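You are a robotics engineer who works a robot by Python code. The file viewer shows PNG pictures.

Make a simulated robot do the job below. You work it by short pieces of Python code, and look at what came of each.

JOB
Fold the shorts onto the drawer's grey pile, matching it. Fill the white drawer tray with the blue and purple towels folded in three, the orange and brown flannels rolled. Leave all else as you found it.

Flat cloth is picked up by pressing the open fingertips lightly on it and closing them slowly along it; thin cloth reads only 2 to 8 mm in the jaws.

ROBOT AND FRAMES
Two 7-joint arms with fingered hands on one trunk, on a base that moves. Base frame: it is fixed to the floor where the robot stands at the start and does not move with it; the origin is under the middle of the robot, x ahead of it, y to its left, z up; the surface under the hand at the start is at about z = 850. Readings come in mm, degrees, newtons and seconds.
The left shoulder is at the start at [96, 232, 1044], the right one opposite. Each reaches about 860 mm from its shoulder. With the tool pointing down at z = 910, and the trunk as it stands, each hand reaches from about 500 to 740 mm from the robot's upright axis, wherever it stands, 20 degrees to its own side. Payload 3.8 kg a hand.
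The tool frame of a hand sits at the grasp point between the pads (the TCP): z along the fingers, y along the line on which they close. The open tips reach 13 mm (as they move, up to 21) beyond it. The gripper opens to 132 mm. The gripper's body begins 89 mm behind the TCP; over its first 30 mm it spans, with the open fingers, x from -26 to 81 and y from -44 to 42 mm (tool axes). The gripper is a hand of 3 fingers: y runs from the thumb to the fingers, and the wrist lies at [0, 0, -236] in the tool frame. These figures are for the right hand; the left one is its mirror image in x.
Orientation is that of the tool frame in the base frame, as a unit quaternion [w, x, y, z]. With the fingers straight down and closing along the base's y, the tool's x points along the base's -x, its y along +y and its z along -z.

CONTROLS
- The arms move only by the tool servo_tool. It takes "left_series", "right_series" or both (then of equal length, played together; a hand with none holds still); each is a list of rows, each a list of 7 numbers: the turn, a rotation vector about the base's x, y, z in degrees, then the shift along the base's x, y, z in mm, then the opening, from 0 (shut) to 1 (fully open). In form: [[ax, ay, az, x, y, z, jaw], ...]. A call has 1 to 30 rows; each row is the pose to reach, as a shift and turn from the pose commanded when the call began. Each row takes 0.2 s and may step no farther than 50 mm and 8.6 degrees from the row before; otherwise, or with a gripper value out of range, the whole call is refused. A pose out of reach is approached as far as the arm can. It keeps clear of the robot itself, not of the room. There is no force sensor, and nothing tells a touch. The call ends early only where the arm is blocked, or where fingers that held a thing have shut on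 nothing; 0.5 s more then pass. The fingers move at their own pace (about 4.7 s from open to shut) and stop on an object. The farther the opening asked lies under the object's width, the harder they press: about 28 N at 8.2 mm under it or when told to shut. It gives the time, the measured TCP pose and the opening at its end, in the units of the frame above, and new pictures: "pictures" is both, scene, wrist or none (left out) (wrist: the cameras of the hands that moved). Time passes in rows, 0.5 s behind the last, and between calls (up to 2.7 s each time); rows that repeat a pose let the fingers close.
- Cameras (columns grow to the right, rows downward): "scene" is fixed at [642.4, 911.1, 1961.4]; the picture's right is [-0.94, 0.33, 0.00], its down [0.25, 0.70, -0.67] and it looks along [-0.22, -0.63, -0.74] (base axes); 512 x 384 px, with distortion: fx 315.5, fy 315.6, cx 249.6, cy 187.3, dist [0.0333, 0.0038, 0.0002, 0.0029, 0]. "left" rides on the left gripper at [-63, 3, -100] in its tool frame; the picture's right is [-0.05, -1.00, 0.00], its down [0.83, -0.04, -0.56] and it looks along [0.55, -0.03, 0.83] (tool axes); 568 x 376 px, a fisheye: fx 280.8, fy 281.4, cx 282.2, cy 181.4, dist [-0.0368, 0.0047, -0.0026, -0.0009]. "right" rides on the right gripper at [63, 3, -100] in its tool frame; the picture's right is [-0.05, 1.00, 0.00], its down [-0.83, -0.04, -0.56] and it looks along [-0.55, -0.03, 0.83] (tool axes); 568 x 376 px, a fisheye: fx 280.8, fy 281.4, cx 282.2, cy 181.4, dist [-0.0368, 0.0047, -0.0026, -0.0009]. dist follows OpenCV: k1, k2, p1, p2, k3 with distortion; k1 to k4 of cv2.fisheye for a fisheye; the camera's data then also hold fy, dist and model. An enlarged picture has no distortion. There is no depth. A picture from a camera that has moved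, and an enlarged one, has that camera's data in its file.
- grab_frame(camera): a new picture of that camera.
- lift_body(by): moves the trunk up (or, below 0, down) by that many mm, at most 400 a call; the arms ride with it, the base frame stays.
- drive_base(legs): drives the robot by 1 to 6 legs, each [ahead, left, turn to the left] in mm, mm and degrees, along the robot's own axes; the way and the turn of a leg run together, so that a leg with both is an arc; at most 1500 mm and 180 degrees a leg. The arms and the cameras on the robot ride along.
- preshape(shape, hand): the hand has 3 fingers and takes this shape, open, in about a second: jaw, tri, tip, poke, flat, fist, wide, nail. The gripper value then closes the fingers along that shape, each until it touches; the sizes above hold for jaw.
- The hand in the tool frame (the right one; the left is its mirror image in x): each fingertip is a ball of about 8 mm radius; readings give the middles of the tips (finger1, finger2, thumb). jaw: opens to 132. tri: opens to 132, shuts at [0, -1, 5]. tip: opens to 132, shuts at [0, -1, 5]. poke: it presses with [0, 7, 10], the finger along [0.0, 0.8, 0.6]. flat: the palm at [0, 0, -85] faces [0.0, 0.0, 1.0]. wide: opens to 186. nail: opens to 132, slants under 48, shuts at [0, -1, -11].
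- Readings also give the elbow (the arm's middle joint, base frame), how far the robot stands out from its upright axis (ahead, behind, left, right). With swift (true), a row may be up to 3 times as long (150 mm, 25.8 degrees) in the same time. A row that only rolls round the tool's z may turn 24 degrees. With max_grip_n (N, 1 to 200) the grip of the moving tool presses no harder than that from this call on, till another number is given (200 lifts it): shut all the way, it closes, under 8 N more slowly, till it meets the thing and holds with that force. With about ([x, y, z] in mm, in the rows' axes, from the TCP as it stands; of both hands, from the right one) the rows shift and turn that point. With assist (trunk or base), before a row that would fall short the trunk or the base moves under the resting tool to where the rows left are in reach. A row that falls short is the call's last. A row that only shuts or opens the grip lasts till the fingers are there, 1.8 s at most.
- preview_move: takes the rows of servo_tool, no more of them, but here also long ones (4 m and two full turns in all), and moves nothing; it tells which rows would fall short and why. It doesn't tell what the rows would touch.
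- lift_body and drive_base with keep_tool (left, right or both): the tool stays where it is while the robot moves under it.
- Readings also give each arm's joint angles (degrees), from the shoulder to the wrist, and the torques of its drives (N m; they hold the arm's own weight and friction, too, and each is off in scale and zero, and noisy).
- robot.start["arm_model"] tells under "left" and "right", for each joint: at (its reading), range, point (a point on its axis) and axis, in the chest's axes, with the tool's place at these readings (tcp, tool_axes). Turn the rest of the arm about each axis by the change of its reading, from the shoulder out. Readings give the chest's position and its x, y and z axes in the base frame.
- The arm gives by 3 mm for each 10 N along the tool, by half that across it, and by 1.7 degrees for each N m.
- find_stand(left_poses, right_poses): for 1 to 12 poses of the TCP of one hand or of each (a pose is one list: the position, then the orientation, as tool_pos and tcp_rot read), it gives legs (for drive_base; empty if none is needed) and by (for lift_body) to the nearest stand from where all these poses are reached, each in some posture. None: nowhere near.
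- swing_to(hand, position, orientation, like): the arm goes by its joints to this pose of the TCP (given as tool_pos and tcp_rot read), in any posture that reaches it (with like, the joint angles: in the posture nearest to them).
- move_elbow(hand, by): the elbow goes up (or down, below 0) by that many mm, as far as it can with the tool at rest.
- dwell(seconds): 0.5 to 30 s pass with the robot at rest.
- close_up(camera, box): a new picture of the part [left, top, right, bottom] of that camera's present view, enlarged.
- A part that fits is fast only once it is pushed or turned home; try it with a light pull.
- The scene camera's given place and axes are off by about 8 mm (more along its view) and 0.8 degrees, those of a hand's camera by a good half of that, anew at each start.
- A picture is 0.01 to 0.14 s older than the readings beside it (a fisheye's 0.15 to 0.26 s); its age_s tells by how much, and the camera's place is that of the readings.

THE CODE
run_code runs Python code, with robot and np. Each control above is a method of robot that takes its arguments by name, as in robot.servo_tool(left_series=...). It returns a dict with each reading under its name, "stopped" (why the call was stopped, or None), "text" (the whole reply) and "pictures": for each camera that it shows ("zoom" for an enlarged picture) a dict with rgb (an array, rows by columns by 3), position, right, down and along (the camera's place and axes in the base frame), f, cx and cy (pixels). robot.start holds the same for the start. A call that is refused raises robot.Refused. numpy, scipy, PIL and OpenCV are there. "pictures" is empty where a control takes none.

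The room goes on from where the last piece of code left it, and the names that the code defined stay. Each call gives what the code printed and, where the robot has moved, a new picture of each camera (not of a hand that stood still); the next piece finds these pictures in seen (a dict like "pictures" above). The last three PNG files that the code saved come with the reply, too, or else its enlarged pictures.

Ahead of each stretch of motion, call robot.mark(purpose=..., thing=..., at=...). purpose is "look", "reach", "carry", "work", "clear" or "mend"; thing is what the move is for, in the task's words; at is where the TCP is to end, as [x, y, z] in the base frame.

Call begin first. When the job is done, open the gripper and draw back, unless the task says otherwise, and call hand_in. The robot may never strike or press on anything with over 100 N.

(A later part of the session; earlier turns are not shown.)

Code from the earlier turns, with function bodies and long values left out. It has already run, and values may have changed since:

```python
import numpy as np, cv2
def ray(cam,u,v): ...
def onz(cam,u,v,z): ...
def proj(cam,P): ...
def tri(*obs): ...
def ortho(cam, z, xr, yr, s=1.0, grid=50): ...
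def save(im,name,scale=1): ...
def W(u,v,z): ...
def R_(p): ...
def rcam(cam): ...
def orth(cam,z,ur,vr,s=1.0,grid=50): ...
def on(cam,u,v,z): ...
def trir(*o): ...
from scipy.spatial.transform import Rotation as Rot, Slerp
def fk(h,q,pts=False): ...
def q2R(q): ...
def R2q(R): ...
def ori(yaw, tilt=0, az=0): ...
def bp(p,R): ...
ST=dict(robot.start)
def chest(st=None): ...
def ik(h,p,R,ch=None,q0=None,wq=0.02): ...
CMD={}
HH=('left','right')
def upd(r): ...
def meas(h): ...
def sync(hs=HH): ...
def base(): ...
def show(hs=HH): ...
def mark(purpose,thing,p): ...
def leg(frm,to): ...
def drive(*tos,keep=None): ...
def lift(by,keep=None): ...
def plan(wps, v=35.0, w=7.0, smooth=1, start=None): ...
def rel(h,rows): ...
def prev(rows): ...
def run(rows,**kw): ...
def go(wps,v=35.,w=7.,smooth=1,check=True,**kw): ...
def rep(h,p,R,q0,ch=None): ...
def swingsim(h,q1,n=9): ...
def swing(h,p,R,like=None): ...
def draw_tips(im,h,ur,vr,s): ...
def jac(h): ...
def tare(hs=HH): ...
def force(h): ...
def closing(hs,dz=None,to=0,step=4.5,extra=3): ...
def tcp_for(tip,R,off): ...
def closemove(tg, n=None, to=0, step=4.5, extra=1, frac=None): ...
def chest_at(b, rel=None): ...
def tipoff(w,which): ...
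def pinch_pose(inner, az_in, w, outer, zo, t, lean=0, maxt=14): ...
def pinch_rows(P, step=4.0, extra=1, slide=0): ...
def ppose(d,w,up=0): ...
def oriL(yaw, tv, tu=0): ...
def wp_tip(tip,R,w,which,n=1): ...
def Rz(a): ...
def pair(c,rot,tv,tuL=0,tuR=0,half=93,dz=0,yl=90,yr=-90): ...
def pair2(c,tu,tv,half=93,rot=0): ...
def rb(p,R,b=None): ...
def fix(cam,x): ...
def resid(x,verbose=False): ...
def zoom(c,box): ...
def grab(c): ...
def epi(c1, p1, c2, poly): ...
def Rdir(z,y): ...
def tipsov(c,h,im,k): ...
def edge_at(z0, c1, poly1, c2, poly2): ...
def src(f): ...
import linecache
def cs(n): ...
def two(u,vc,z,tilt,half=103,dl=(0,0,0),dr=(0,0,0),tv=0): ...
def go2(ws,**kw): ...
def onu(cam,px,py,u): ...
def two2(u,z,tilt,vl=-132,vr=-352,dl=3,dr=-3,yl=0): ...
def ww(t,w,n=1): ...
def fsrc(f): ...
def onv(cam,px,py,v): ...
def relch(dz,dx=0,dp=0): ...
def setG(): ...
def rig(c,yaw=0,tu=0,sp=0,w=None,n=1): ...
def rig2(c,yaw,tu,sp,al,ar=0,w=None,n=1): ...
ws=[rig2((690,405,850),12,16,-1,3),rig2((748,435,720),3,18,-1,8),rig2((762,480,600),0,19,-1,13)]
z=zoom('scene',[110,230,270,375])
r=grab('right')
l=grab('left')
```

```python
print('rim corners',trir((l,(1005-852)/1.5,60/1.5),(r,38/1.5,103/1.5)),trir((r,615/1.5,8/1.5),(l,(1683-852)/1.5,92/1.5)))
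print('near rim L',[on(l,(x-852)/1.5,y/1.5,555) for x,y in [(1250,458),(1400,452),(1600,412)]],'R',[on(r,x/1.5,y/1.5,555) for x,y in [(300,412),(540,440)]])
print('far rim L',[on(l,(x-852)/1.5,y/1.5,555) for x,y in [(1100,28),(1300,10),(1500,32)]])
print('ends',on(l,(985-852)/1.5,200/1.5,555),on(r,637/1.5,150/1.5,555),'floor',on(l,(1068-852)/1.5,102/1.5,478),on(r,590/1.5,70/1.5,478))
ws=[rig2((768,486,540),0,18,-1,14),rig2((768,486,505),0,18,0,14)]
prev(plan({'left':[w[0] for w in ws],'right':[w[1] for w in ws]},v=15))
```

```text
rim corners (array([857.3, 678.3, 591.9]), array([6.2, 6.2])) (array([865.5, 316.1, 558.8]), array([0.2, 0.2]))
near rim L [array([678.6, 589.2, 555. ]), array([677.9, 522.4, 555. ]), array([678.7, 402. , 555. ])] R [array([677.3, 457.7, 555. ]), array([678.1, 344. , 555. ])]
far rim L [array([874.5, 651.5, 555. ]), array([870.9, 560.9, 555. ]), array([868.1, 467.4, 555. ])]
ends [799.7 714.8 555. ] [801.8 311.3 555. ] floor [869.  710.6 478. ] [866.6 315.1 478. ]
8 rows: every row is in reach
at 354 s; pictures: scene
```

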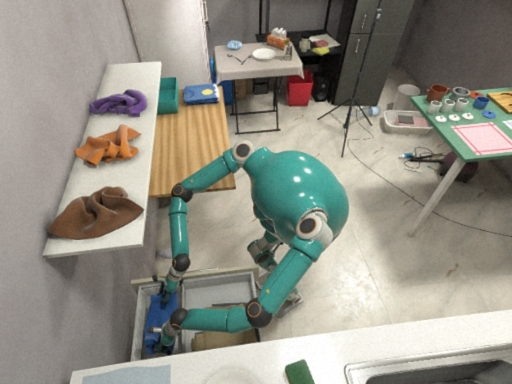

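```python
mark('carry','blue towel',(771,383,506))
ws=[rig2((770,477,550),0,17,-1,14,-8),rig2((771,476,503),0,16,1,14,-13)]
r=go2(ws,v=15)
show()
z=zoom('scene',[120,265,220,365]); save(z['rgb'],'z.png',2)
r=grab('right'); l=grab('left')
save(np.hstack([r['rgb'],l['rgb']]),'r.png',1.5)
```

```text
8 rows: every row is in reach
left tcp [771.7 571.  503. ] cmd [771.5 571.1 501.3] z [ 0.43  0.03 -0.9 ] y [0.08 0.99 0.07] w 9.0 elbow [413.5 525.9 864. ] 
   q [89.3, 20.2, -73.4, 20.5, -100.5, 35.5, -96.9] tq [17.85, 4.55, 1.42, 1.12, 0.04, -0.27, -0.19] 
   tips [[-11.9, 12.0, 5.5], [11.4, 10.8, 3.6], [-0.4, -11.7, 4.3]]
right tcp [772.1 381.7 507.3] cmd [770.5 380.9 504.7] z [ 0.44 -0.02 -0.9 ] y [ 0.05 -1.    0.04] w 6.0 elbow [564.6 148.3 869. ] 
   q [93.3, 13.2, -87.8, 39.3, -130.4, 57.4, -5.2] tq [15.37, 0.32, 1.85, 2.23, 0.83, 0.27, -0.01] 
   tips [[11.9, 10.1, 4.5], [-12.4, 13.8, 5.2], [0.1, -10.3, 3.1]]
base [152.2 176.7  22. ] chest [ 198.  195. 1031.] trunk [-332.0, 150.0] out [760.0, 280.0, 310.0, 310.0] t 355.9
at 356 s; pictures: scene, right, left, z.png, r.png
```

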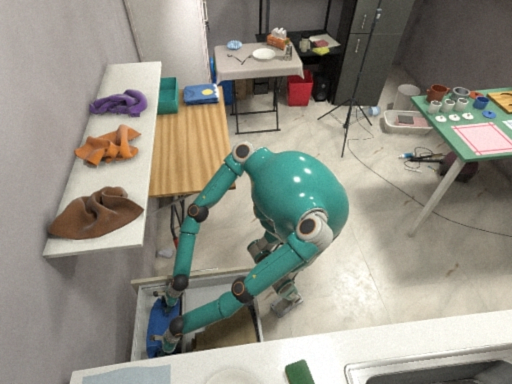

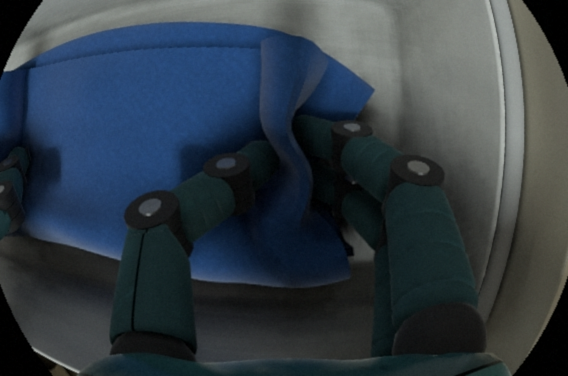

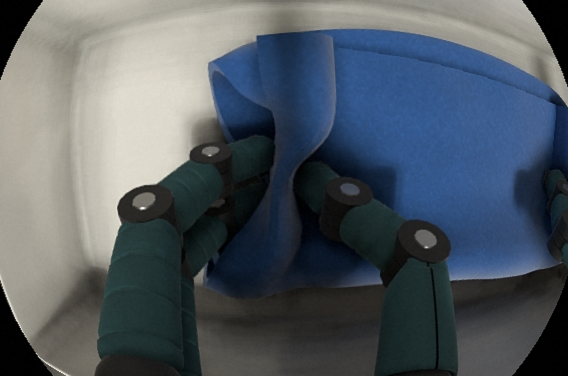

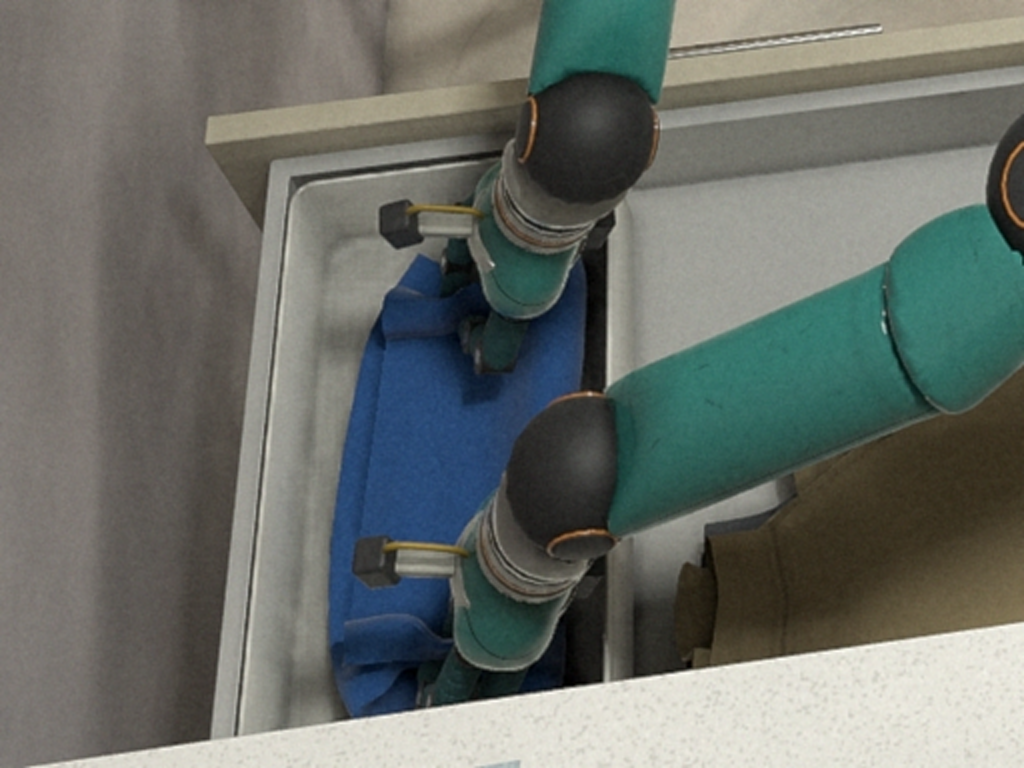

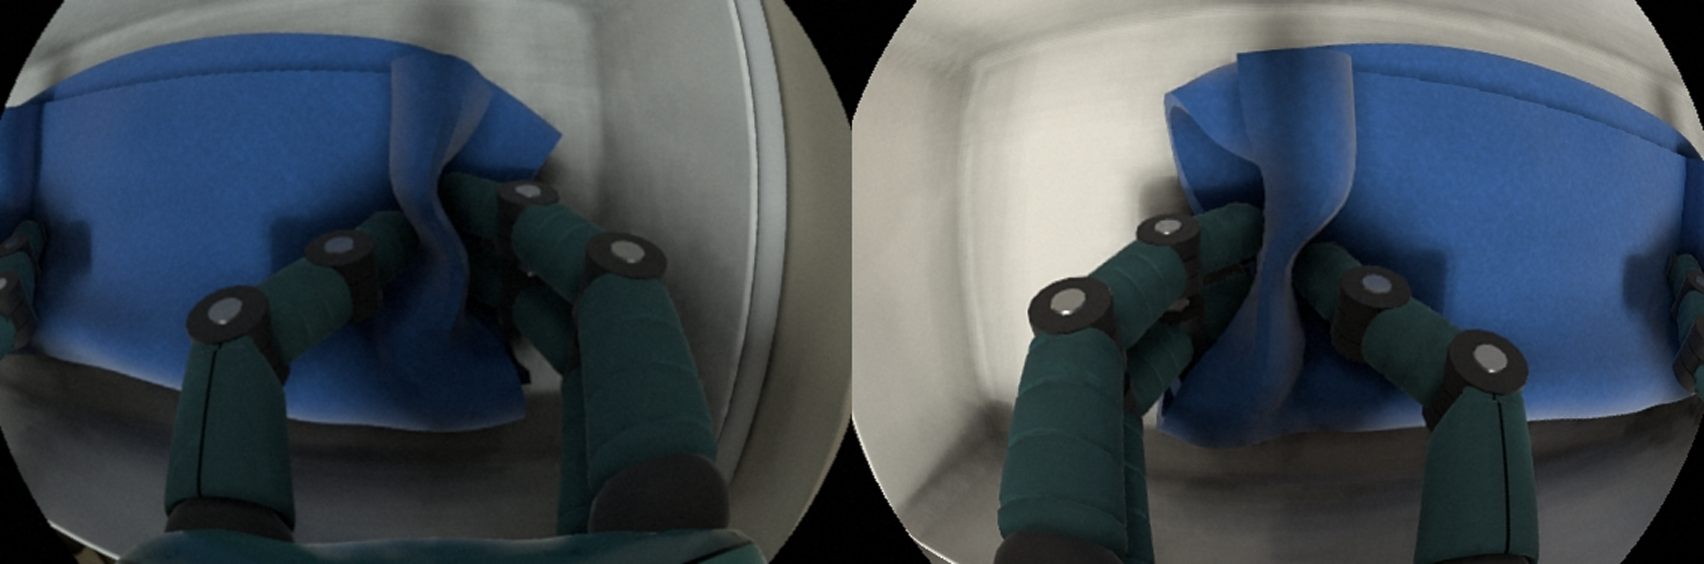

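```python
mark('clear','blue towel',(745,385,610))
pL,pR=CMD['left'][0].copy(),CMD['right'][0].copy()
r=go({'left':[(pL+[0,4,6],None,22,3),(pL+[0,12,12],None,42,4),(pL+[-4,12,50],None,46,3),(pL+[-22,0,110],None,50,3)],
      'right':[(pR+[0,0,6],None,18,3),(pR+[0,2,12],None,30,4),(pR+[-4,5,50],None,32,3),(pR+[-22,4,110],None,40,3)]},v=25)
show()
z=zoom('scene',[120,265,220,365]); save(z['rgb'],'z.png',2)
r=grab('right'); l=grab('left')
save(np.hstack([r['rgb'],l['rgb']]),'r.png',1.5)
```

```text
13 rows: every row is in reach
left tcp [749.3 571.1 611.5] cmd [749.5 571.1 611.3] z [ 0.43  0.03 -0.9 ] y [0.08 0.99 0.07] w 49.0 elbow [378.8 639.6 931.9] 
   q [94.4, 44.2, -78.9, 65.5, -113.7, 47.4, -66.2] tq [20.39, 7.84, 5.23, 1.3, 0.04, -0.49, -0.09] 
   tips [[-11.7, 33.3, 5.3], [11.4, 33.2, 5.6], [0.0, -33.9, 3.5]]
right tcp [748.6 385.1 614.8] cmd [748.5 384.9 614.7] z [ 0.44 -0.02 -0.9 ] y [ 0.05 -1.    0.04] w 38.0 elbow [614.9 111.3 933.1] 
   q [101.9, 26.1, -87.0, 68.8, -127.5, 73.0, 4.9] tq [21.82, 1.9, 4.54, 0.91, -0.31, 0.09, -0.12] 
   tips [[11.9, 28.1, 5.3], [-11.9, 27.7, 5.0], [-0.5, -29.1, 4.7]]
base [152.1 176.7  22. ] chest [ 198.  195. 1032.] trunk [-332.0, 150.0] out [740.0, 280.0, 410.0, 310.0] t 359.2
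at 359 s; pictures: scene, right, left, z.png, r.png
```

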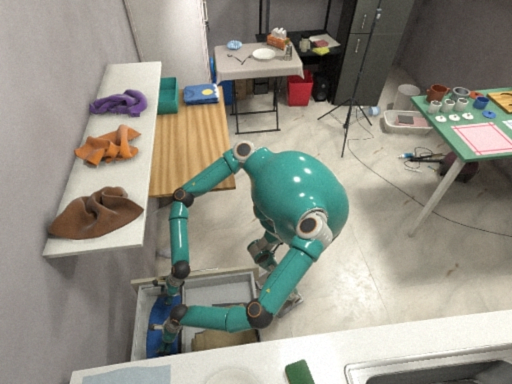

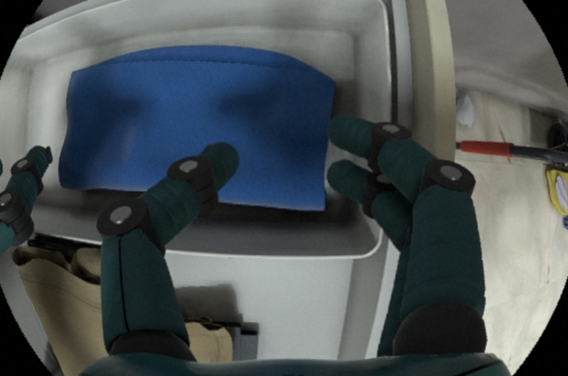

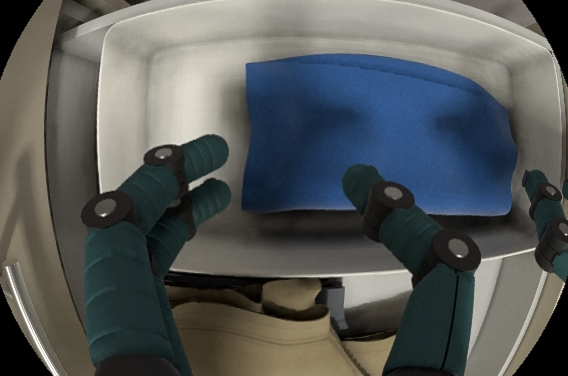

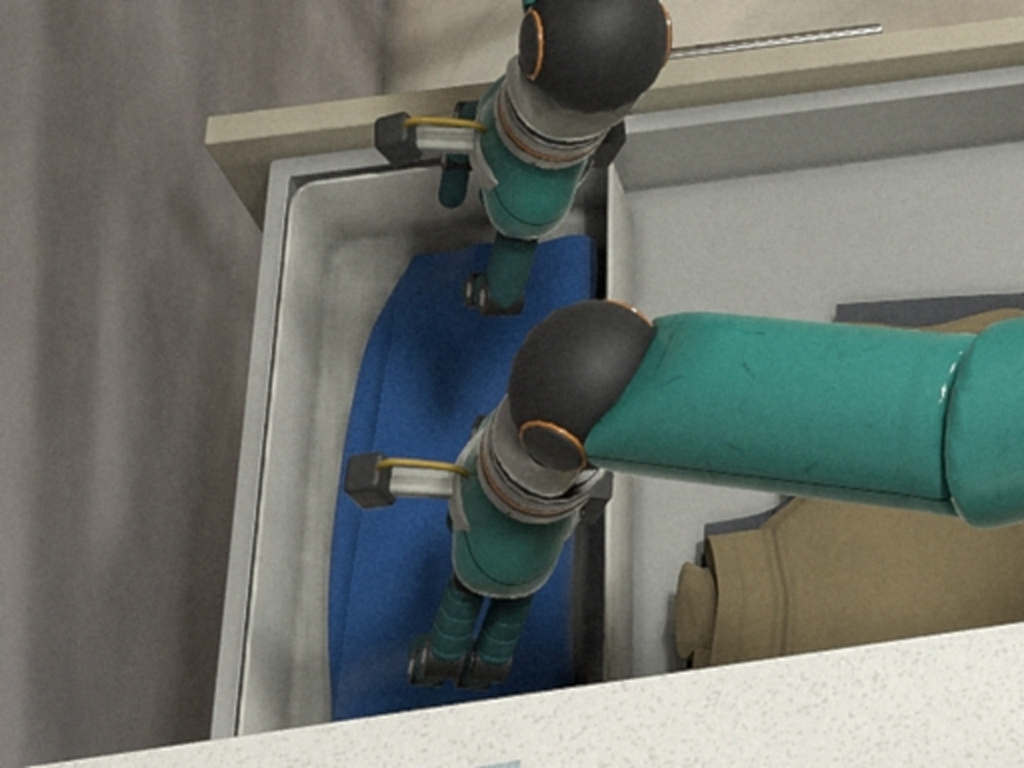

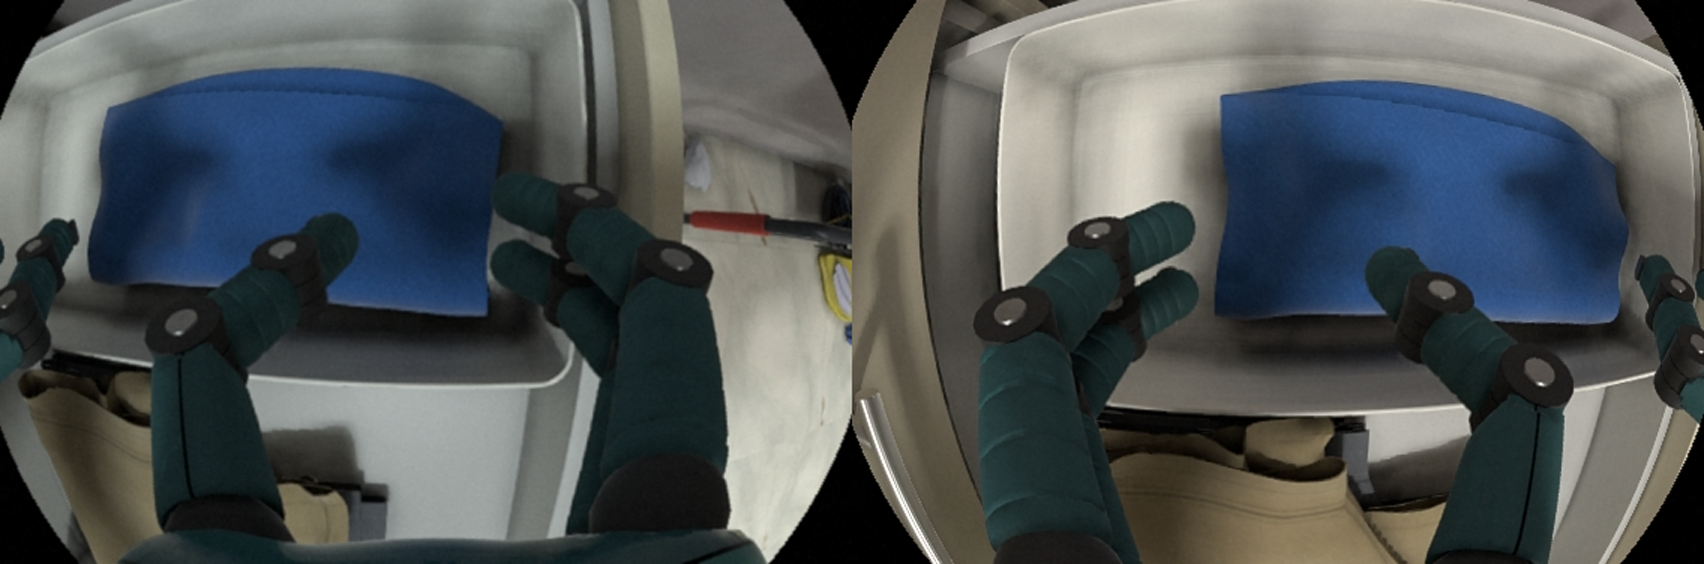

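```python
def LR(lx,ly,rx,ry): return trir((l,(lx-852)/1.5,ly/1.5),(r,rx/1.5,ry/1.5))
print('back far',LR(1221,95,108,107),'back near',LR(1216,315,91,277),'front far',LR(1616,167,502,122),'front near',LR(1616,320,487,316))
o=np.hstack([orth(l,500,(660,890),(290,730),1.6,50),orth(r,500,(660,890),(290,730),1.6,50)]); save(o,'o.png',1.2)
b=zoom('right',[250,50,370,230]); c=zoom('left',[215,40,335,230]); save(np.hstack([b['rgb'],c['rgb']]),'b.png',1.2)
z=zoom('scene',[135,290,185,335]); save(z['rgb'],'z.png',1.6)
```

```text
back far (array([834.8, 603.9, 510.8]), array([2.9, 2.9])) back near (array([719.5, 606.7, 526.8]), array([1.9, 1.9])) front far (array([806.4, 341.1, 501.9]), array([2.8, 2.8])) front near (array([701.1, 349.6, 517.1]), array([0.3, 0.3]))
at 359 s; pictures: o.png, b.png, z.png
```

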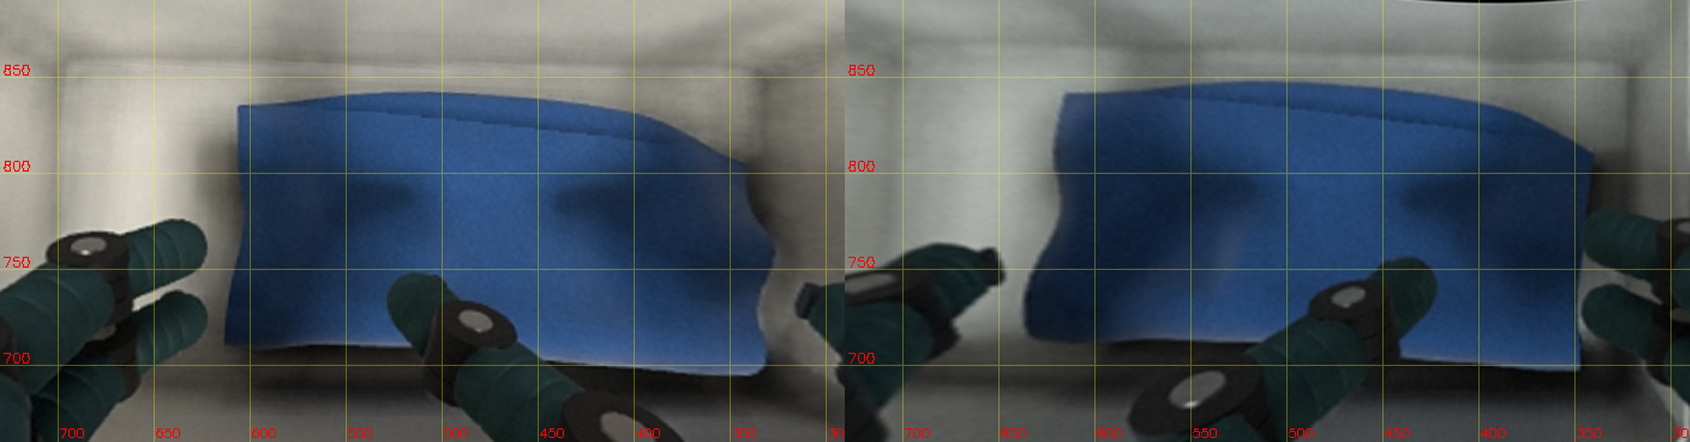

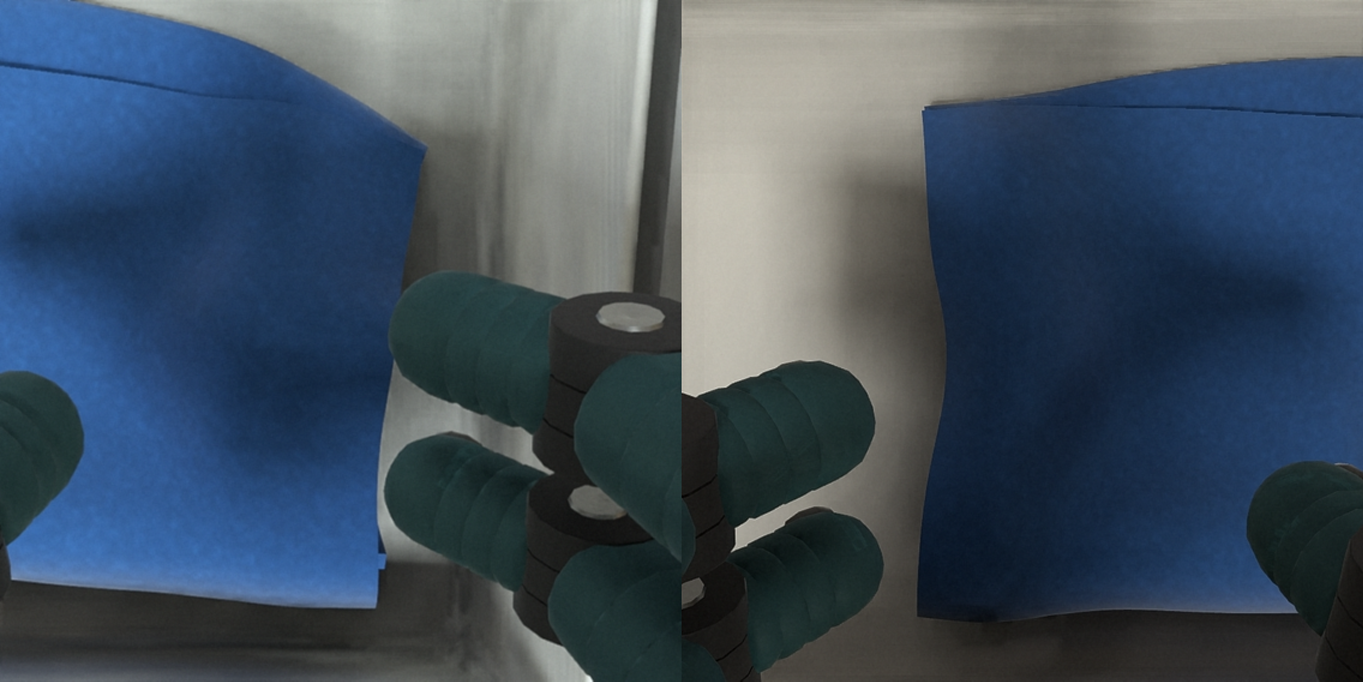

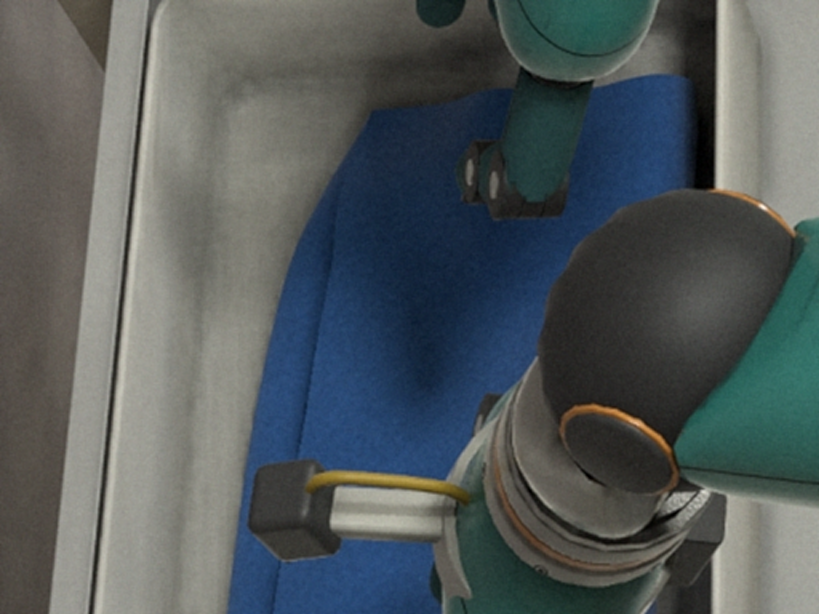

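```python
mark('work','blue towel',(768,392,519))
r=go({'left':[((776,556,560),None,56,2),((777,557,517),None,60,4)],
      'right':[((766,394,563),None,56,2),((766,392,520),None,60,4)]},v=25)
show()
mark('clear','blue towel',(748,385,615))
r=go({'left':[((775,557,550),None,None,2),((749,560,612),None,None,2)],
      'right':[((765,392,553),None,None,2),((748,385,615),None,None,2)]},v=30)
r=grab('right'); l=grab('left')
save(np.hstack([r['rgb'],l['rgb']]),'r.png',1.5)
o=np.hstack([orth(l,500,(660,890),(290,730),1.6,50),orth(r,500,(660,890),(290,730),1.6,50)]); save(o,'o.png',1.2)
```

```text
7 rows: every row is in reach
left tcp [777.3 556.5 517.8] cmd [777. 557. 517.] z [ 0.43  0.03 -0.9 ] y [0.08 0.99 0.07] w 59.5 elbow [412.4 542.  873. ] 
   q [90.3, 23.4, -76.4, 29.4, -105.2, 37.2, -87.2] tq [21.35, 6.34, 2.15, 1.24, -0.06, -0.59, 0.02] 
   tips [[-11.8, 36.8, 5.3], [12.2, 37.5, 4.7], [0.8, -39.4, 4.1]]
right tcp [765.8 392.9 520.4] cmd [766. 392. 520.] z [ 0.44 -0.02 -0.9 ] y [ 0.05 -1.    0.04] w 59.2 elbow [566.3 153.8 878.1] 
   q [95.0, 13.0, -88.9, 41.0, -128.8, 59.1, -4.0] tq [20.65, 1.76, 2.47, 0.69, -0.48, 0.13, 0.02] 
   tips [[11.8, 37.6, 6.3], [-12.5, 38.3, 5.0], [0.6, -39.1, 5.4]]
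base [152.2 176.7  22. ] chest [ 198.  195. 1032.] trunk [-332.0, 150.0] out [760.0, 280.0, 320.0, 310.0] t 361.1
5 rows: every row is in reach
at 363 s; pictures: scene, right, left, r.png, o.png
```

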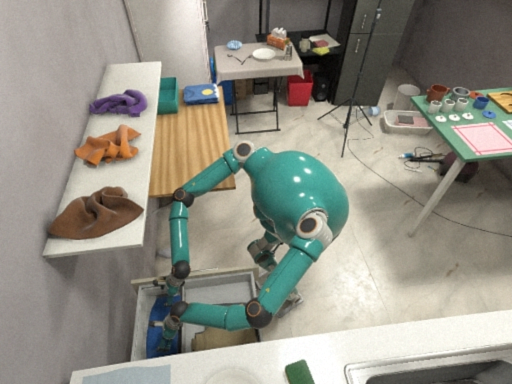

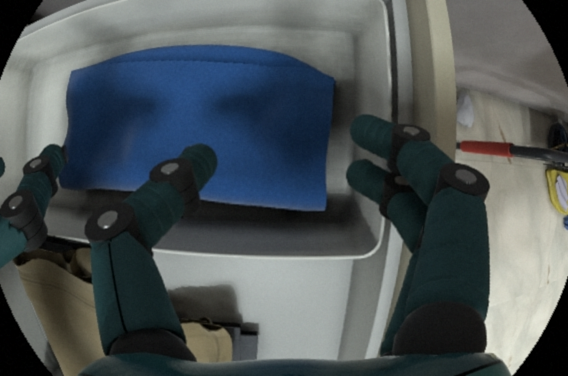

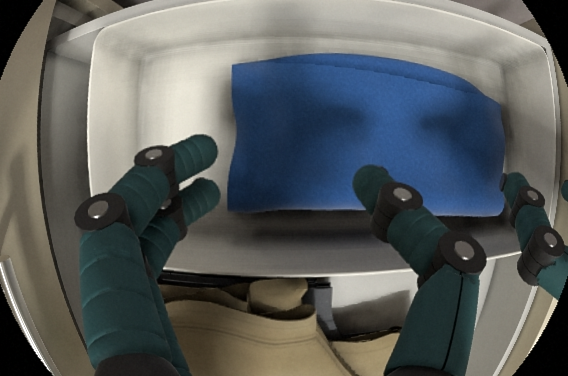

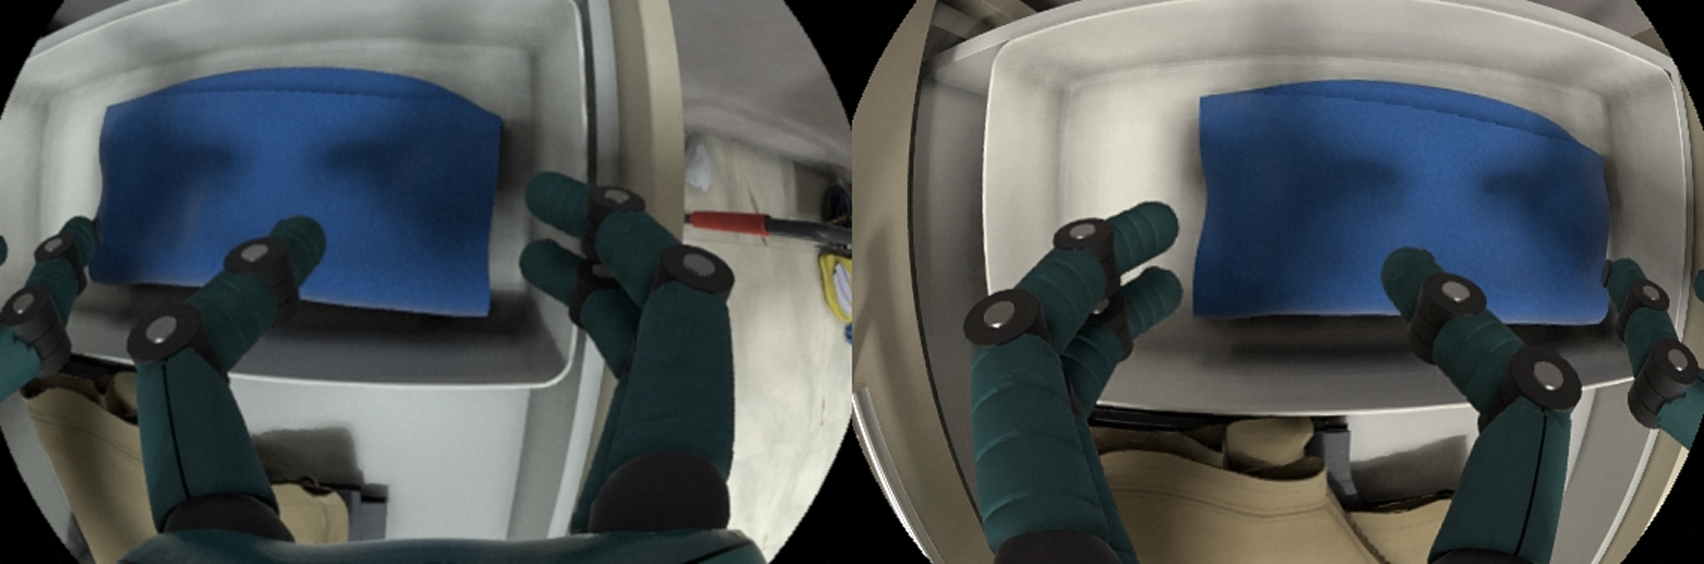

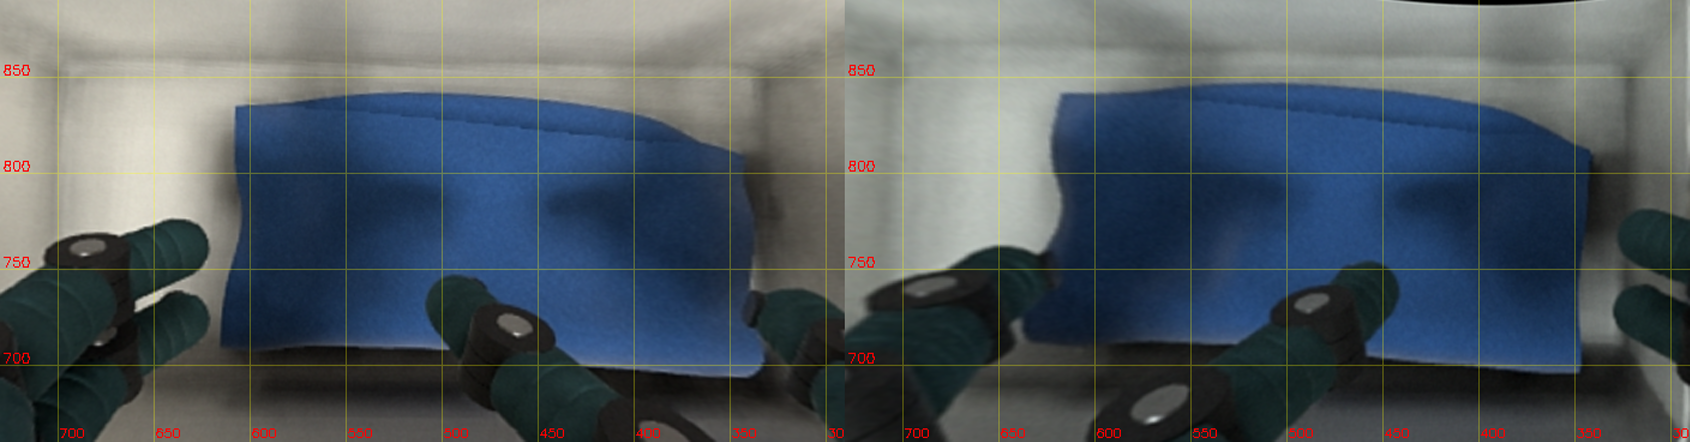

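```python
zp=zoom('scene',[85,80,155,125]); save(zp['rgb'],'zp.png',2)
zo=zoom('scene',[68,115,148,175]); save(zo['rgb'],'zo.png',2)
zb=zoom('scene',[42,175,150,250]); save(zb['rgb'],'zb.png',2)
```

```text
at 363 s; pictures: zp.png, zo.png, zb.png
```

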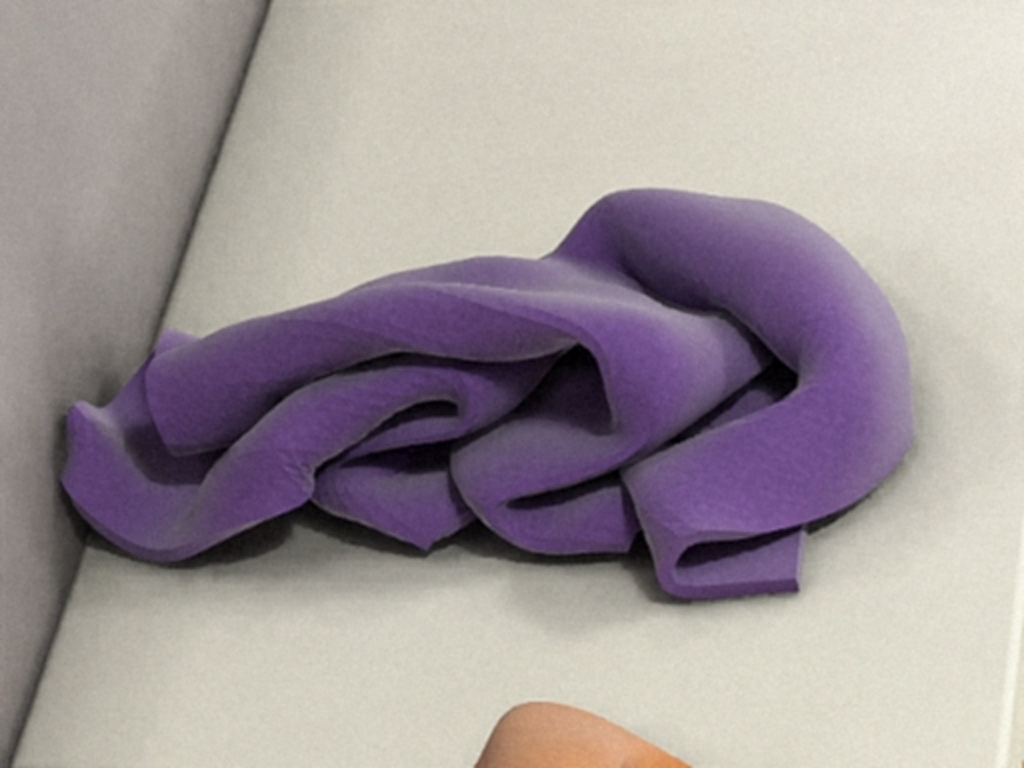

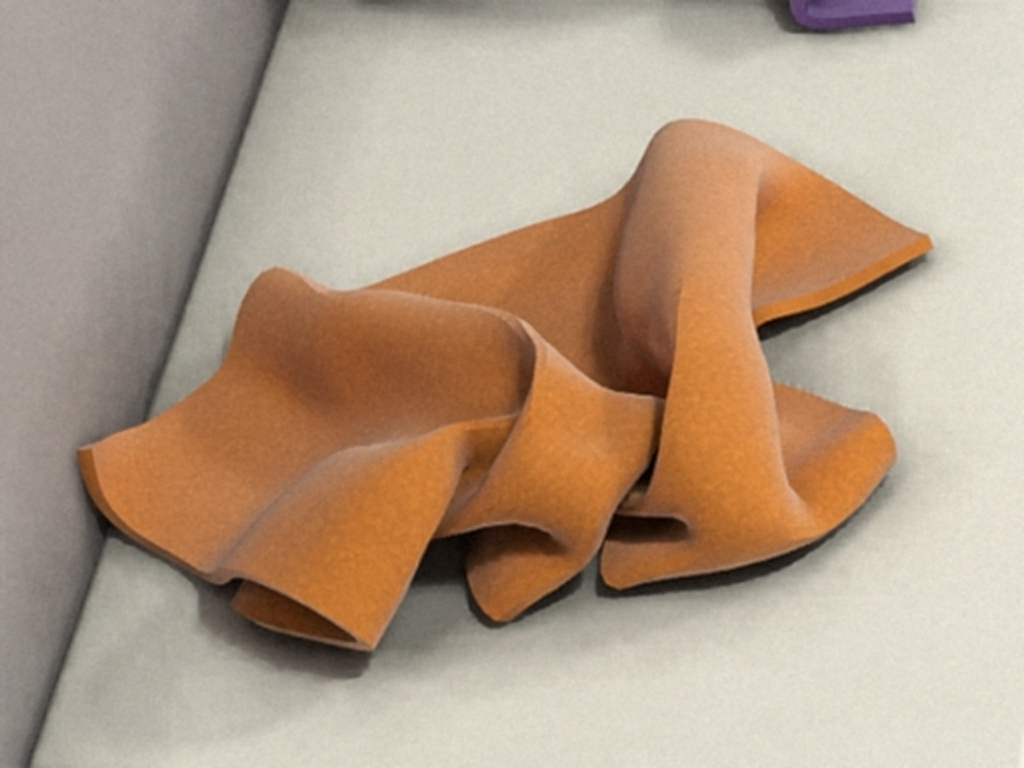

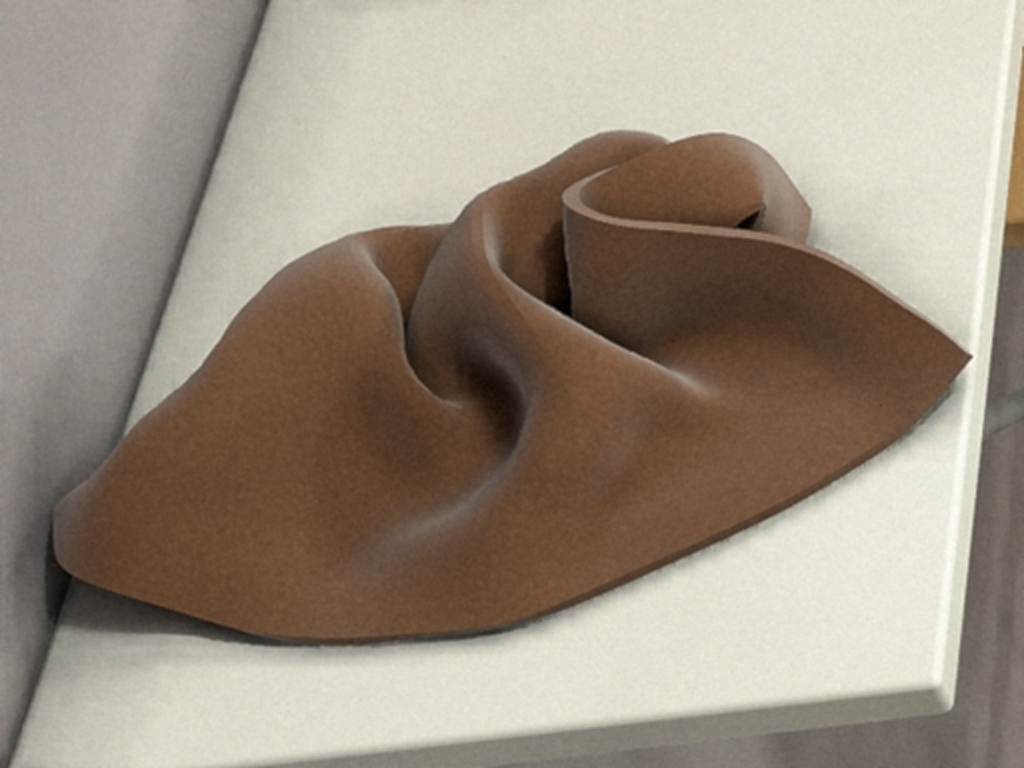

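```python
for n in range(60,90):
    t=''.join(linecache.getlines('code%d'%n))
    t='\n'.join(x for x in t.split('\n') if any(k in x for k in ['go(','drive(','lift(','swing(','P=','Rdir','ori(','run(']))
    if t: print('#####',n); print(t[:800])
fsrc(swing); fsrc(Rdir); fsrc(closemove); fsrc(wp_tip)
```

```text
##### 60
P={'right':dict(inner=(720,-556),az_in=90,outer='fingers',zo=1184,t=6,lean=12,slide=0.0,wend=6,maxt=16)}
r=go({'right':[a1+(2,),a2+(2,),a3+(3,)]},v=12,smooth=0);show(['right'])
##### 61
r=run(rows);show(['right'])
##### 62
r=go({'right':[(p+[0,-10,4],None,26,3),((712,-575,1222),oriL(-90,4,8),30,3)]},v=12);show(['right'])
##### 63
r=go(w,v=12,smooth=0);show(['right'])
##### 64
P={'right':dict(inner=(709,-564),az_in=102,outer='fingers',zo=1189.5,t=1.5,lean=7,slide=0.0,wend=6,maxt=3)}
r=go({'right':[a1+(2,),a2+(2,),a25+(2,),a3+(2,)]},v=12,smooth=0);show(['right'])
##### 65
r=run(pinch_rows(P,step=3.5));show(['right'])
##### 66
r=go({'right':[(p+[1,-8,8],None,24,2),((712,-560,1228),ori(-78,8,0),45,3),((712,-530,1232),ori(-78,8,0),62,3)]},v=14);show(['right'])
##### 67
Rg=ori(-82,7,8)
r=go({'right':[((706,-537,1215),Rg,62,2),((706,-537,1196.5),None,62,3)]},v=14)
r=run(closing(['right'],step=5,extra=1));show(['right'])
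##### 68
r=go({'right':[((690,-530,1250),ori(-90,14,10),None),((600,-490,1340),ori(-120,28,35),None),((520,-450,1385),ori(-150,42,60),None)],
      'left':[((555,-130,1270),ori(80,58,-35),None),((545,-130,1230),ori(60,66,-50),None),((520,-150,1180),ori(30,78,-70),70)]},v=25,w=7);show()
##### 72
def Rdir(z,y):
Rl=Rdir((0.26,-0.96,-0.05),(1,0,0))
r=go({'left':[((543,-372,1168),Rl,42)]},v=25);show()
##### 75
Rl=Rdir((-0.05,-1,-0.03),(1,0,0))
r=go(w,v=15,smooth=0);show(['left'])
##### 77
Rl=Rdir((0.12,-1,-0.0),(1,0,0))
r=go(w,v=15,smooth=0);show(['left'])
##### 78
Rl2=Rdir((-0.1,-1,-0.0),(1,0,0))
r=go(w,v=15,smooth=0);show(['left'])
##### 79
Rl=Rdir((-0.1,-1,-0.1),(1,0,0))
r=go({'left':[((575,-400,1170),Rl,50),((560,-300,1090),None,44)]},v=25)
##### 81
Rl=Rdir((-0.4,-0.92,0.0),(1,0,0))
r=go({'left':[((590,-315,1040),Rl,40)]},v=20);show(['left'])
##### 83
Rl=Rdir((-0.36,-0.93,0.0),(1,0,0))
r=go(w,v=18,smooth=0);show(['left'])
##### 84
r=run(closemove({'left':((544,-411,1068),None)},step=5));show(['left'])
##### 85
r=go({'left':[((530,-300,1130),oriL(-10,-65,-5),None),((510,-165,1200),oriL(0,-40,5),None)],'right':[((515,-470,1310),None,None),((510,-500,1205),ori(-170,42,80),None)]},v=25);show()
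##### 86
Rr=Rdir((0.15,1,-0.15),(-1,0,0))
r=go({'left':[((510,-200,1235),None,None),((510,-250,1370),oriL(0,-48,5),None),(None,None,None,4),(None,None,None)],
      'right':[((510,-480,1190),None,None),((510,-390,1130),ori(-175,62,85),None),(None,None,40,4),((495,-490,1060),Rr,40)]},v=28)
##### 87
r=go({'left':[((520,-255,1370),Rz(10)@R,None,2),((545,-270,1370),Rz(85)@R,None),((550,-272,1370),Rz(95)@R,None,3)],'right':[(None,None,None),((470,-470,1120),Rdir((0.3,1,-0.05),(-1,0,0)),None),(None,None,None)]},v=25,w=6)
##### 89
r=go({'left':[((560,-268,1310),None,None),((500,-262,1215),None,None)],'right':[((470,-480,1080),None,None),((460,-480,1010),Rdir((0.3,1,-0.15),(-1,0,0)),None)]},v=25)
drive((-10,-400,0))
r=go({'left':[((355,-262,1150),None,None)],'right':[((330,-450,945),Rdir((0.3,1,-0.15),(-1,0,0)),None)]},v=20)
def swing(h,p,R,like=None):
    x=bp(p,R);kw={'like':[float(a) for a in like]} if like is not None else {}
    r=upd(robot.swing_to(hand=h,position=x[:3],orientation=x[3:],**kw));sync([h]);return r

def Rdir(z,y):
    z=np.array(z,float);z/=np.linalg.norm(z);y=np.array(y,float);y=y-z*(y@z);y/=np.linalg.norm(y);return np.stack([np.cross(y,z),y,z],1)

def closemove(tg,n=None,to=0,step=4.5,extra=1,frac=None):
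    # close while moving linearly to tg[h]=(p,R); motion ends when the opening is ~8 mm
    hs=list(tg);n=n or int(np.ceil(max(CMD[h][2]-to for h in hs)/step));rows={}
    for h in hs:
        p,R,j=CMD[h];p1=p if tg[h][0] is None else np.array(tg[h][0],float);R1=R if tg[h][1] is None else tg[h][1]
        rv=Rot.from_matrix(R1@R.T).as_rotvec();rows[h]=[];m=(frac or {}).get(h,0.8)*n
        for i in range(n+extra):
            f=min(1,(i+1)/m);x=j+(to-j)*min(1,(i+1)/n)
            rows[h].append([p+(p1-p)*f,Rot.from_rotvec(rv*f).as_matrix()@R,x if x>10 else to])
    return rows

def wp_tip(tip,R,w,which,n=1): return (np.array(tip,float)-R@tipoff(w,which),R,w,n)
at 363 s; pictures: none, as the robot has not moved
```

```python
print([on(zp,x/2,y/2,zz) for x,y,zz in [(798,588,1180),(680,592,1180),(910,450,1190),(780,210,1215),(430,548,1180)]])
mark('clear','blue towel',(590,270,960))
def rbp(ahead,left,z):
    b=base();return np.r_[b[:2],0]+Rz(b[2])@np.array([ahead,left,0.])+[0,0,z]
r=go({'left':[((730,525,730),None,60),((650,485,865),Rz(12)@oriL(90,0,32),60),(rbp(450,110,960),Rz(22)@oriL(90,0,38),60)],
      'right':[((738,350,735),None,60),((680,305,865),Rz(12)@oriL(-90,0,32),60),(rbp(450,-100,960),Rz(22)@oriL(-90,0,38),60)]},v=38)
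show()
if r and not r.get('bad'):
    mark('reach','purple towel',(540,-350,1110))
    drive((95,-250,0)); lift(150); show()
```

```text
[array([ 750.8, -136.7, 1180. ]), array([ 783.3, -139.5, 1180. ]), array([ 721. , -185.2, 1190. ]), array([ 758.6, -277.2, 1215. ]), array([ 855.1, -171.2, 1180. ])]
14 rows: every row is in reach
left tcp [528.3 447.9 960.3] cmd [528.1 447.3 960. ] z [ 0.57  0.23 -0.79] y [-0.38  0.93 -0.  ] w 59.5 elbow [ 333.3  685.9 1124.2] 
   q [125.0, 65.3, -62.1, 140.9, -103.2, 101.3, 11.3] tq [14.52, 2.81, 4.77, -1.55, -0.33, -0.15, -0.08] 
   tips [[-11.8, 36.8, 5.3], [12.2, 37.5, 4.7], [0.8, -39.4, 4.1]]
right tcp [607.3 253.  959.8] cmd [606.8 252.6 960. ] z [ 0.57  0.23 -0.79] y [ 0.37 -0.93  0.  ] w 59.2 elbow [ 635.8  -51.9 1134.9] 
   q [128.4, 64.1, -65.9, 140.0, -102.7, 99.9, 13.0] tq [14.88, 1.35, 3.75, -2.57, -0.48, 0.27, -0.12] 
   tips [[11.8, 37.6, 6.3], [-12.5, 38.3, 5.0], [0.6, -39.1, 5.4]]
base [152.2 176.7  22. ] chest [ 198.  195. 1032.] trunk [-332.0, 150.0] out [480.0, 280.0, 470.0, 460.0] t 366.0
left tcp [ 547.6 -141.7 1106.7] cmd [ 547.6 -141.7 1106.7] z [ 0.62  0.   -0.79] y [0. 1. 0.] w 59.5 elbow [ 393.5  152.6 1241.9] 
   q [91.5, 55.9, -57.2, 128.7, -113.5, 99.2, -2.0] tq [16.29, 5.58, 5.19, -0.73, -0.44, -0.26, -0.15] 
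   tips [[-11.8, 36.8, 5.3], [12.2, 37.5, 4.7], [0.8, -39.4, 4.1]]
right tcp [ 547.7 -351.5 1106.7] cmd [ 547.7 -351.5 1106.7] z [ 0.61 -0.   -0.79] y [-0. -1.  0.] w 59.2 elbow [ 397.8 -646.4 1250.9] 
   q [93.8, 54.7, -59.4, 127.4, -112.5, 98.6, -0.6] tq [16.8, 2.87, 4.83, -0.85, -0.53, 0.06, -0.02] 
   tips [[11.8, 37.6, 6.3], [-12.5, 38.3, 5.0], [0.6, -39.1, 5.4]]
base [  99.6 -252.9    0. ] chest [  79. -251. 1184.] trunk [-482.0, 0.0] out [480.0, 280.0, 470.0, 460.0] t 372.9
at 373 s; pictures: scene, right, left
```

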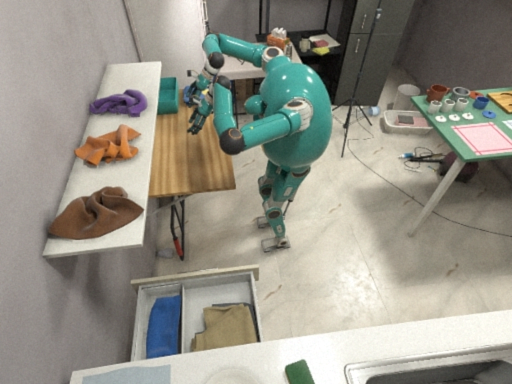

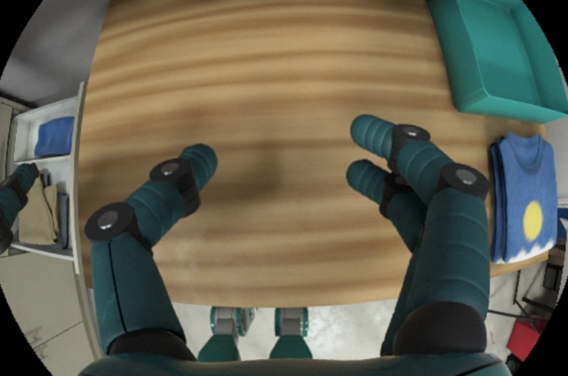

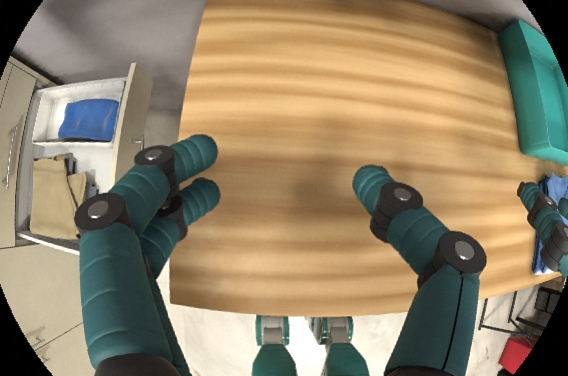

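```python
mark('reach','purple towel',(745,-185,1290))
r=go({'right':[((575,-310,1220),oriL(-90,0,42),None),((650,-240,1300),oriL(-90,0,42),None),((745,-185,1295),oriL(-90,0,40),None)]},v=35)
show(['right'])
r=grab('right'); save(r['rgb'],'r.png',1.8)
b=zoom('right',[150,0,450,300]); save(b['rgb'],'b.png',1.6)
```

```text
12 rows: every row is in reach
right tcp [ 743.1 -184.3 1298.3] cmd [ 745. -185. 1295.] z [ 0.65  0.   -0.76] y [ 0. -1.  0.] w 59.2 elbow [ 375.2 -348.4 1351. ] 
   q [127.8, 7.6, -64.0, 19.5, -109.2, 83.7, -51.1] tq [20.34, 5.87, 1.35, 0.07, -0.42, -0.77, -0.05] 
   tips [[11.8, 37.6, 6.3], [-12.5, 38.3, 5.0], [0.6, -39.1, 5.4]]
base [  99.6 -252.9    0. ] chest [  77. -251. 1184.] trunk [-482.0, 0.0] out [670.0, 280.0, 470.0, 310.0] t 376.5
at 377 s; pictures: scene, right, left, r.png, b.png
```

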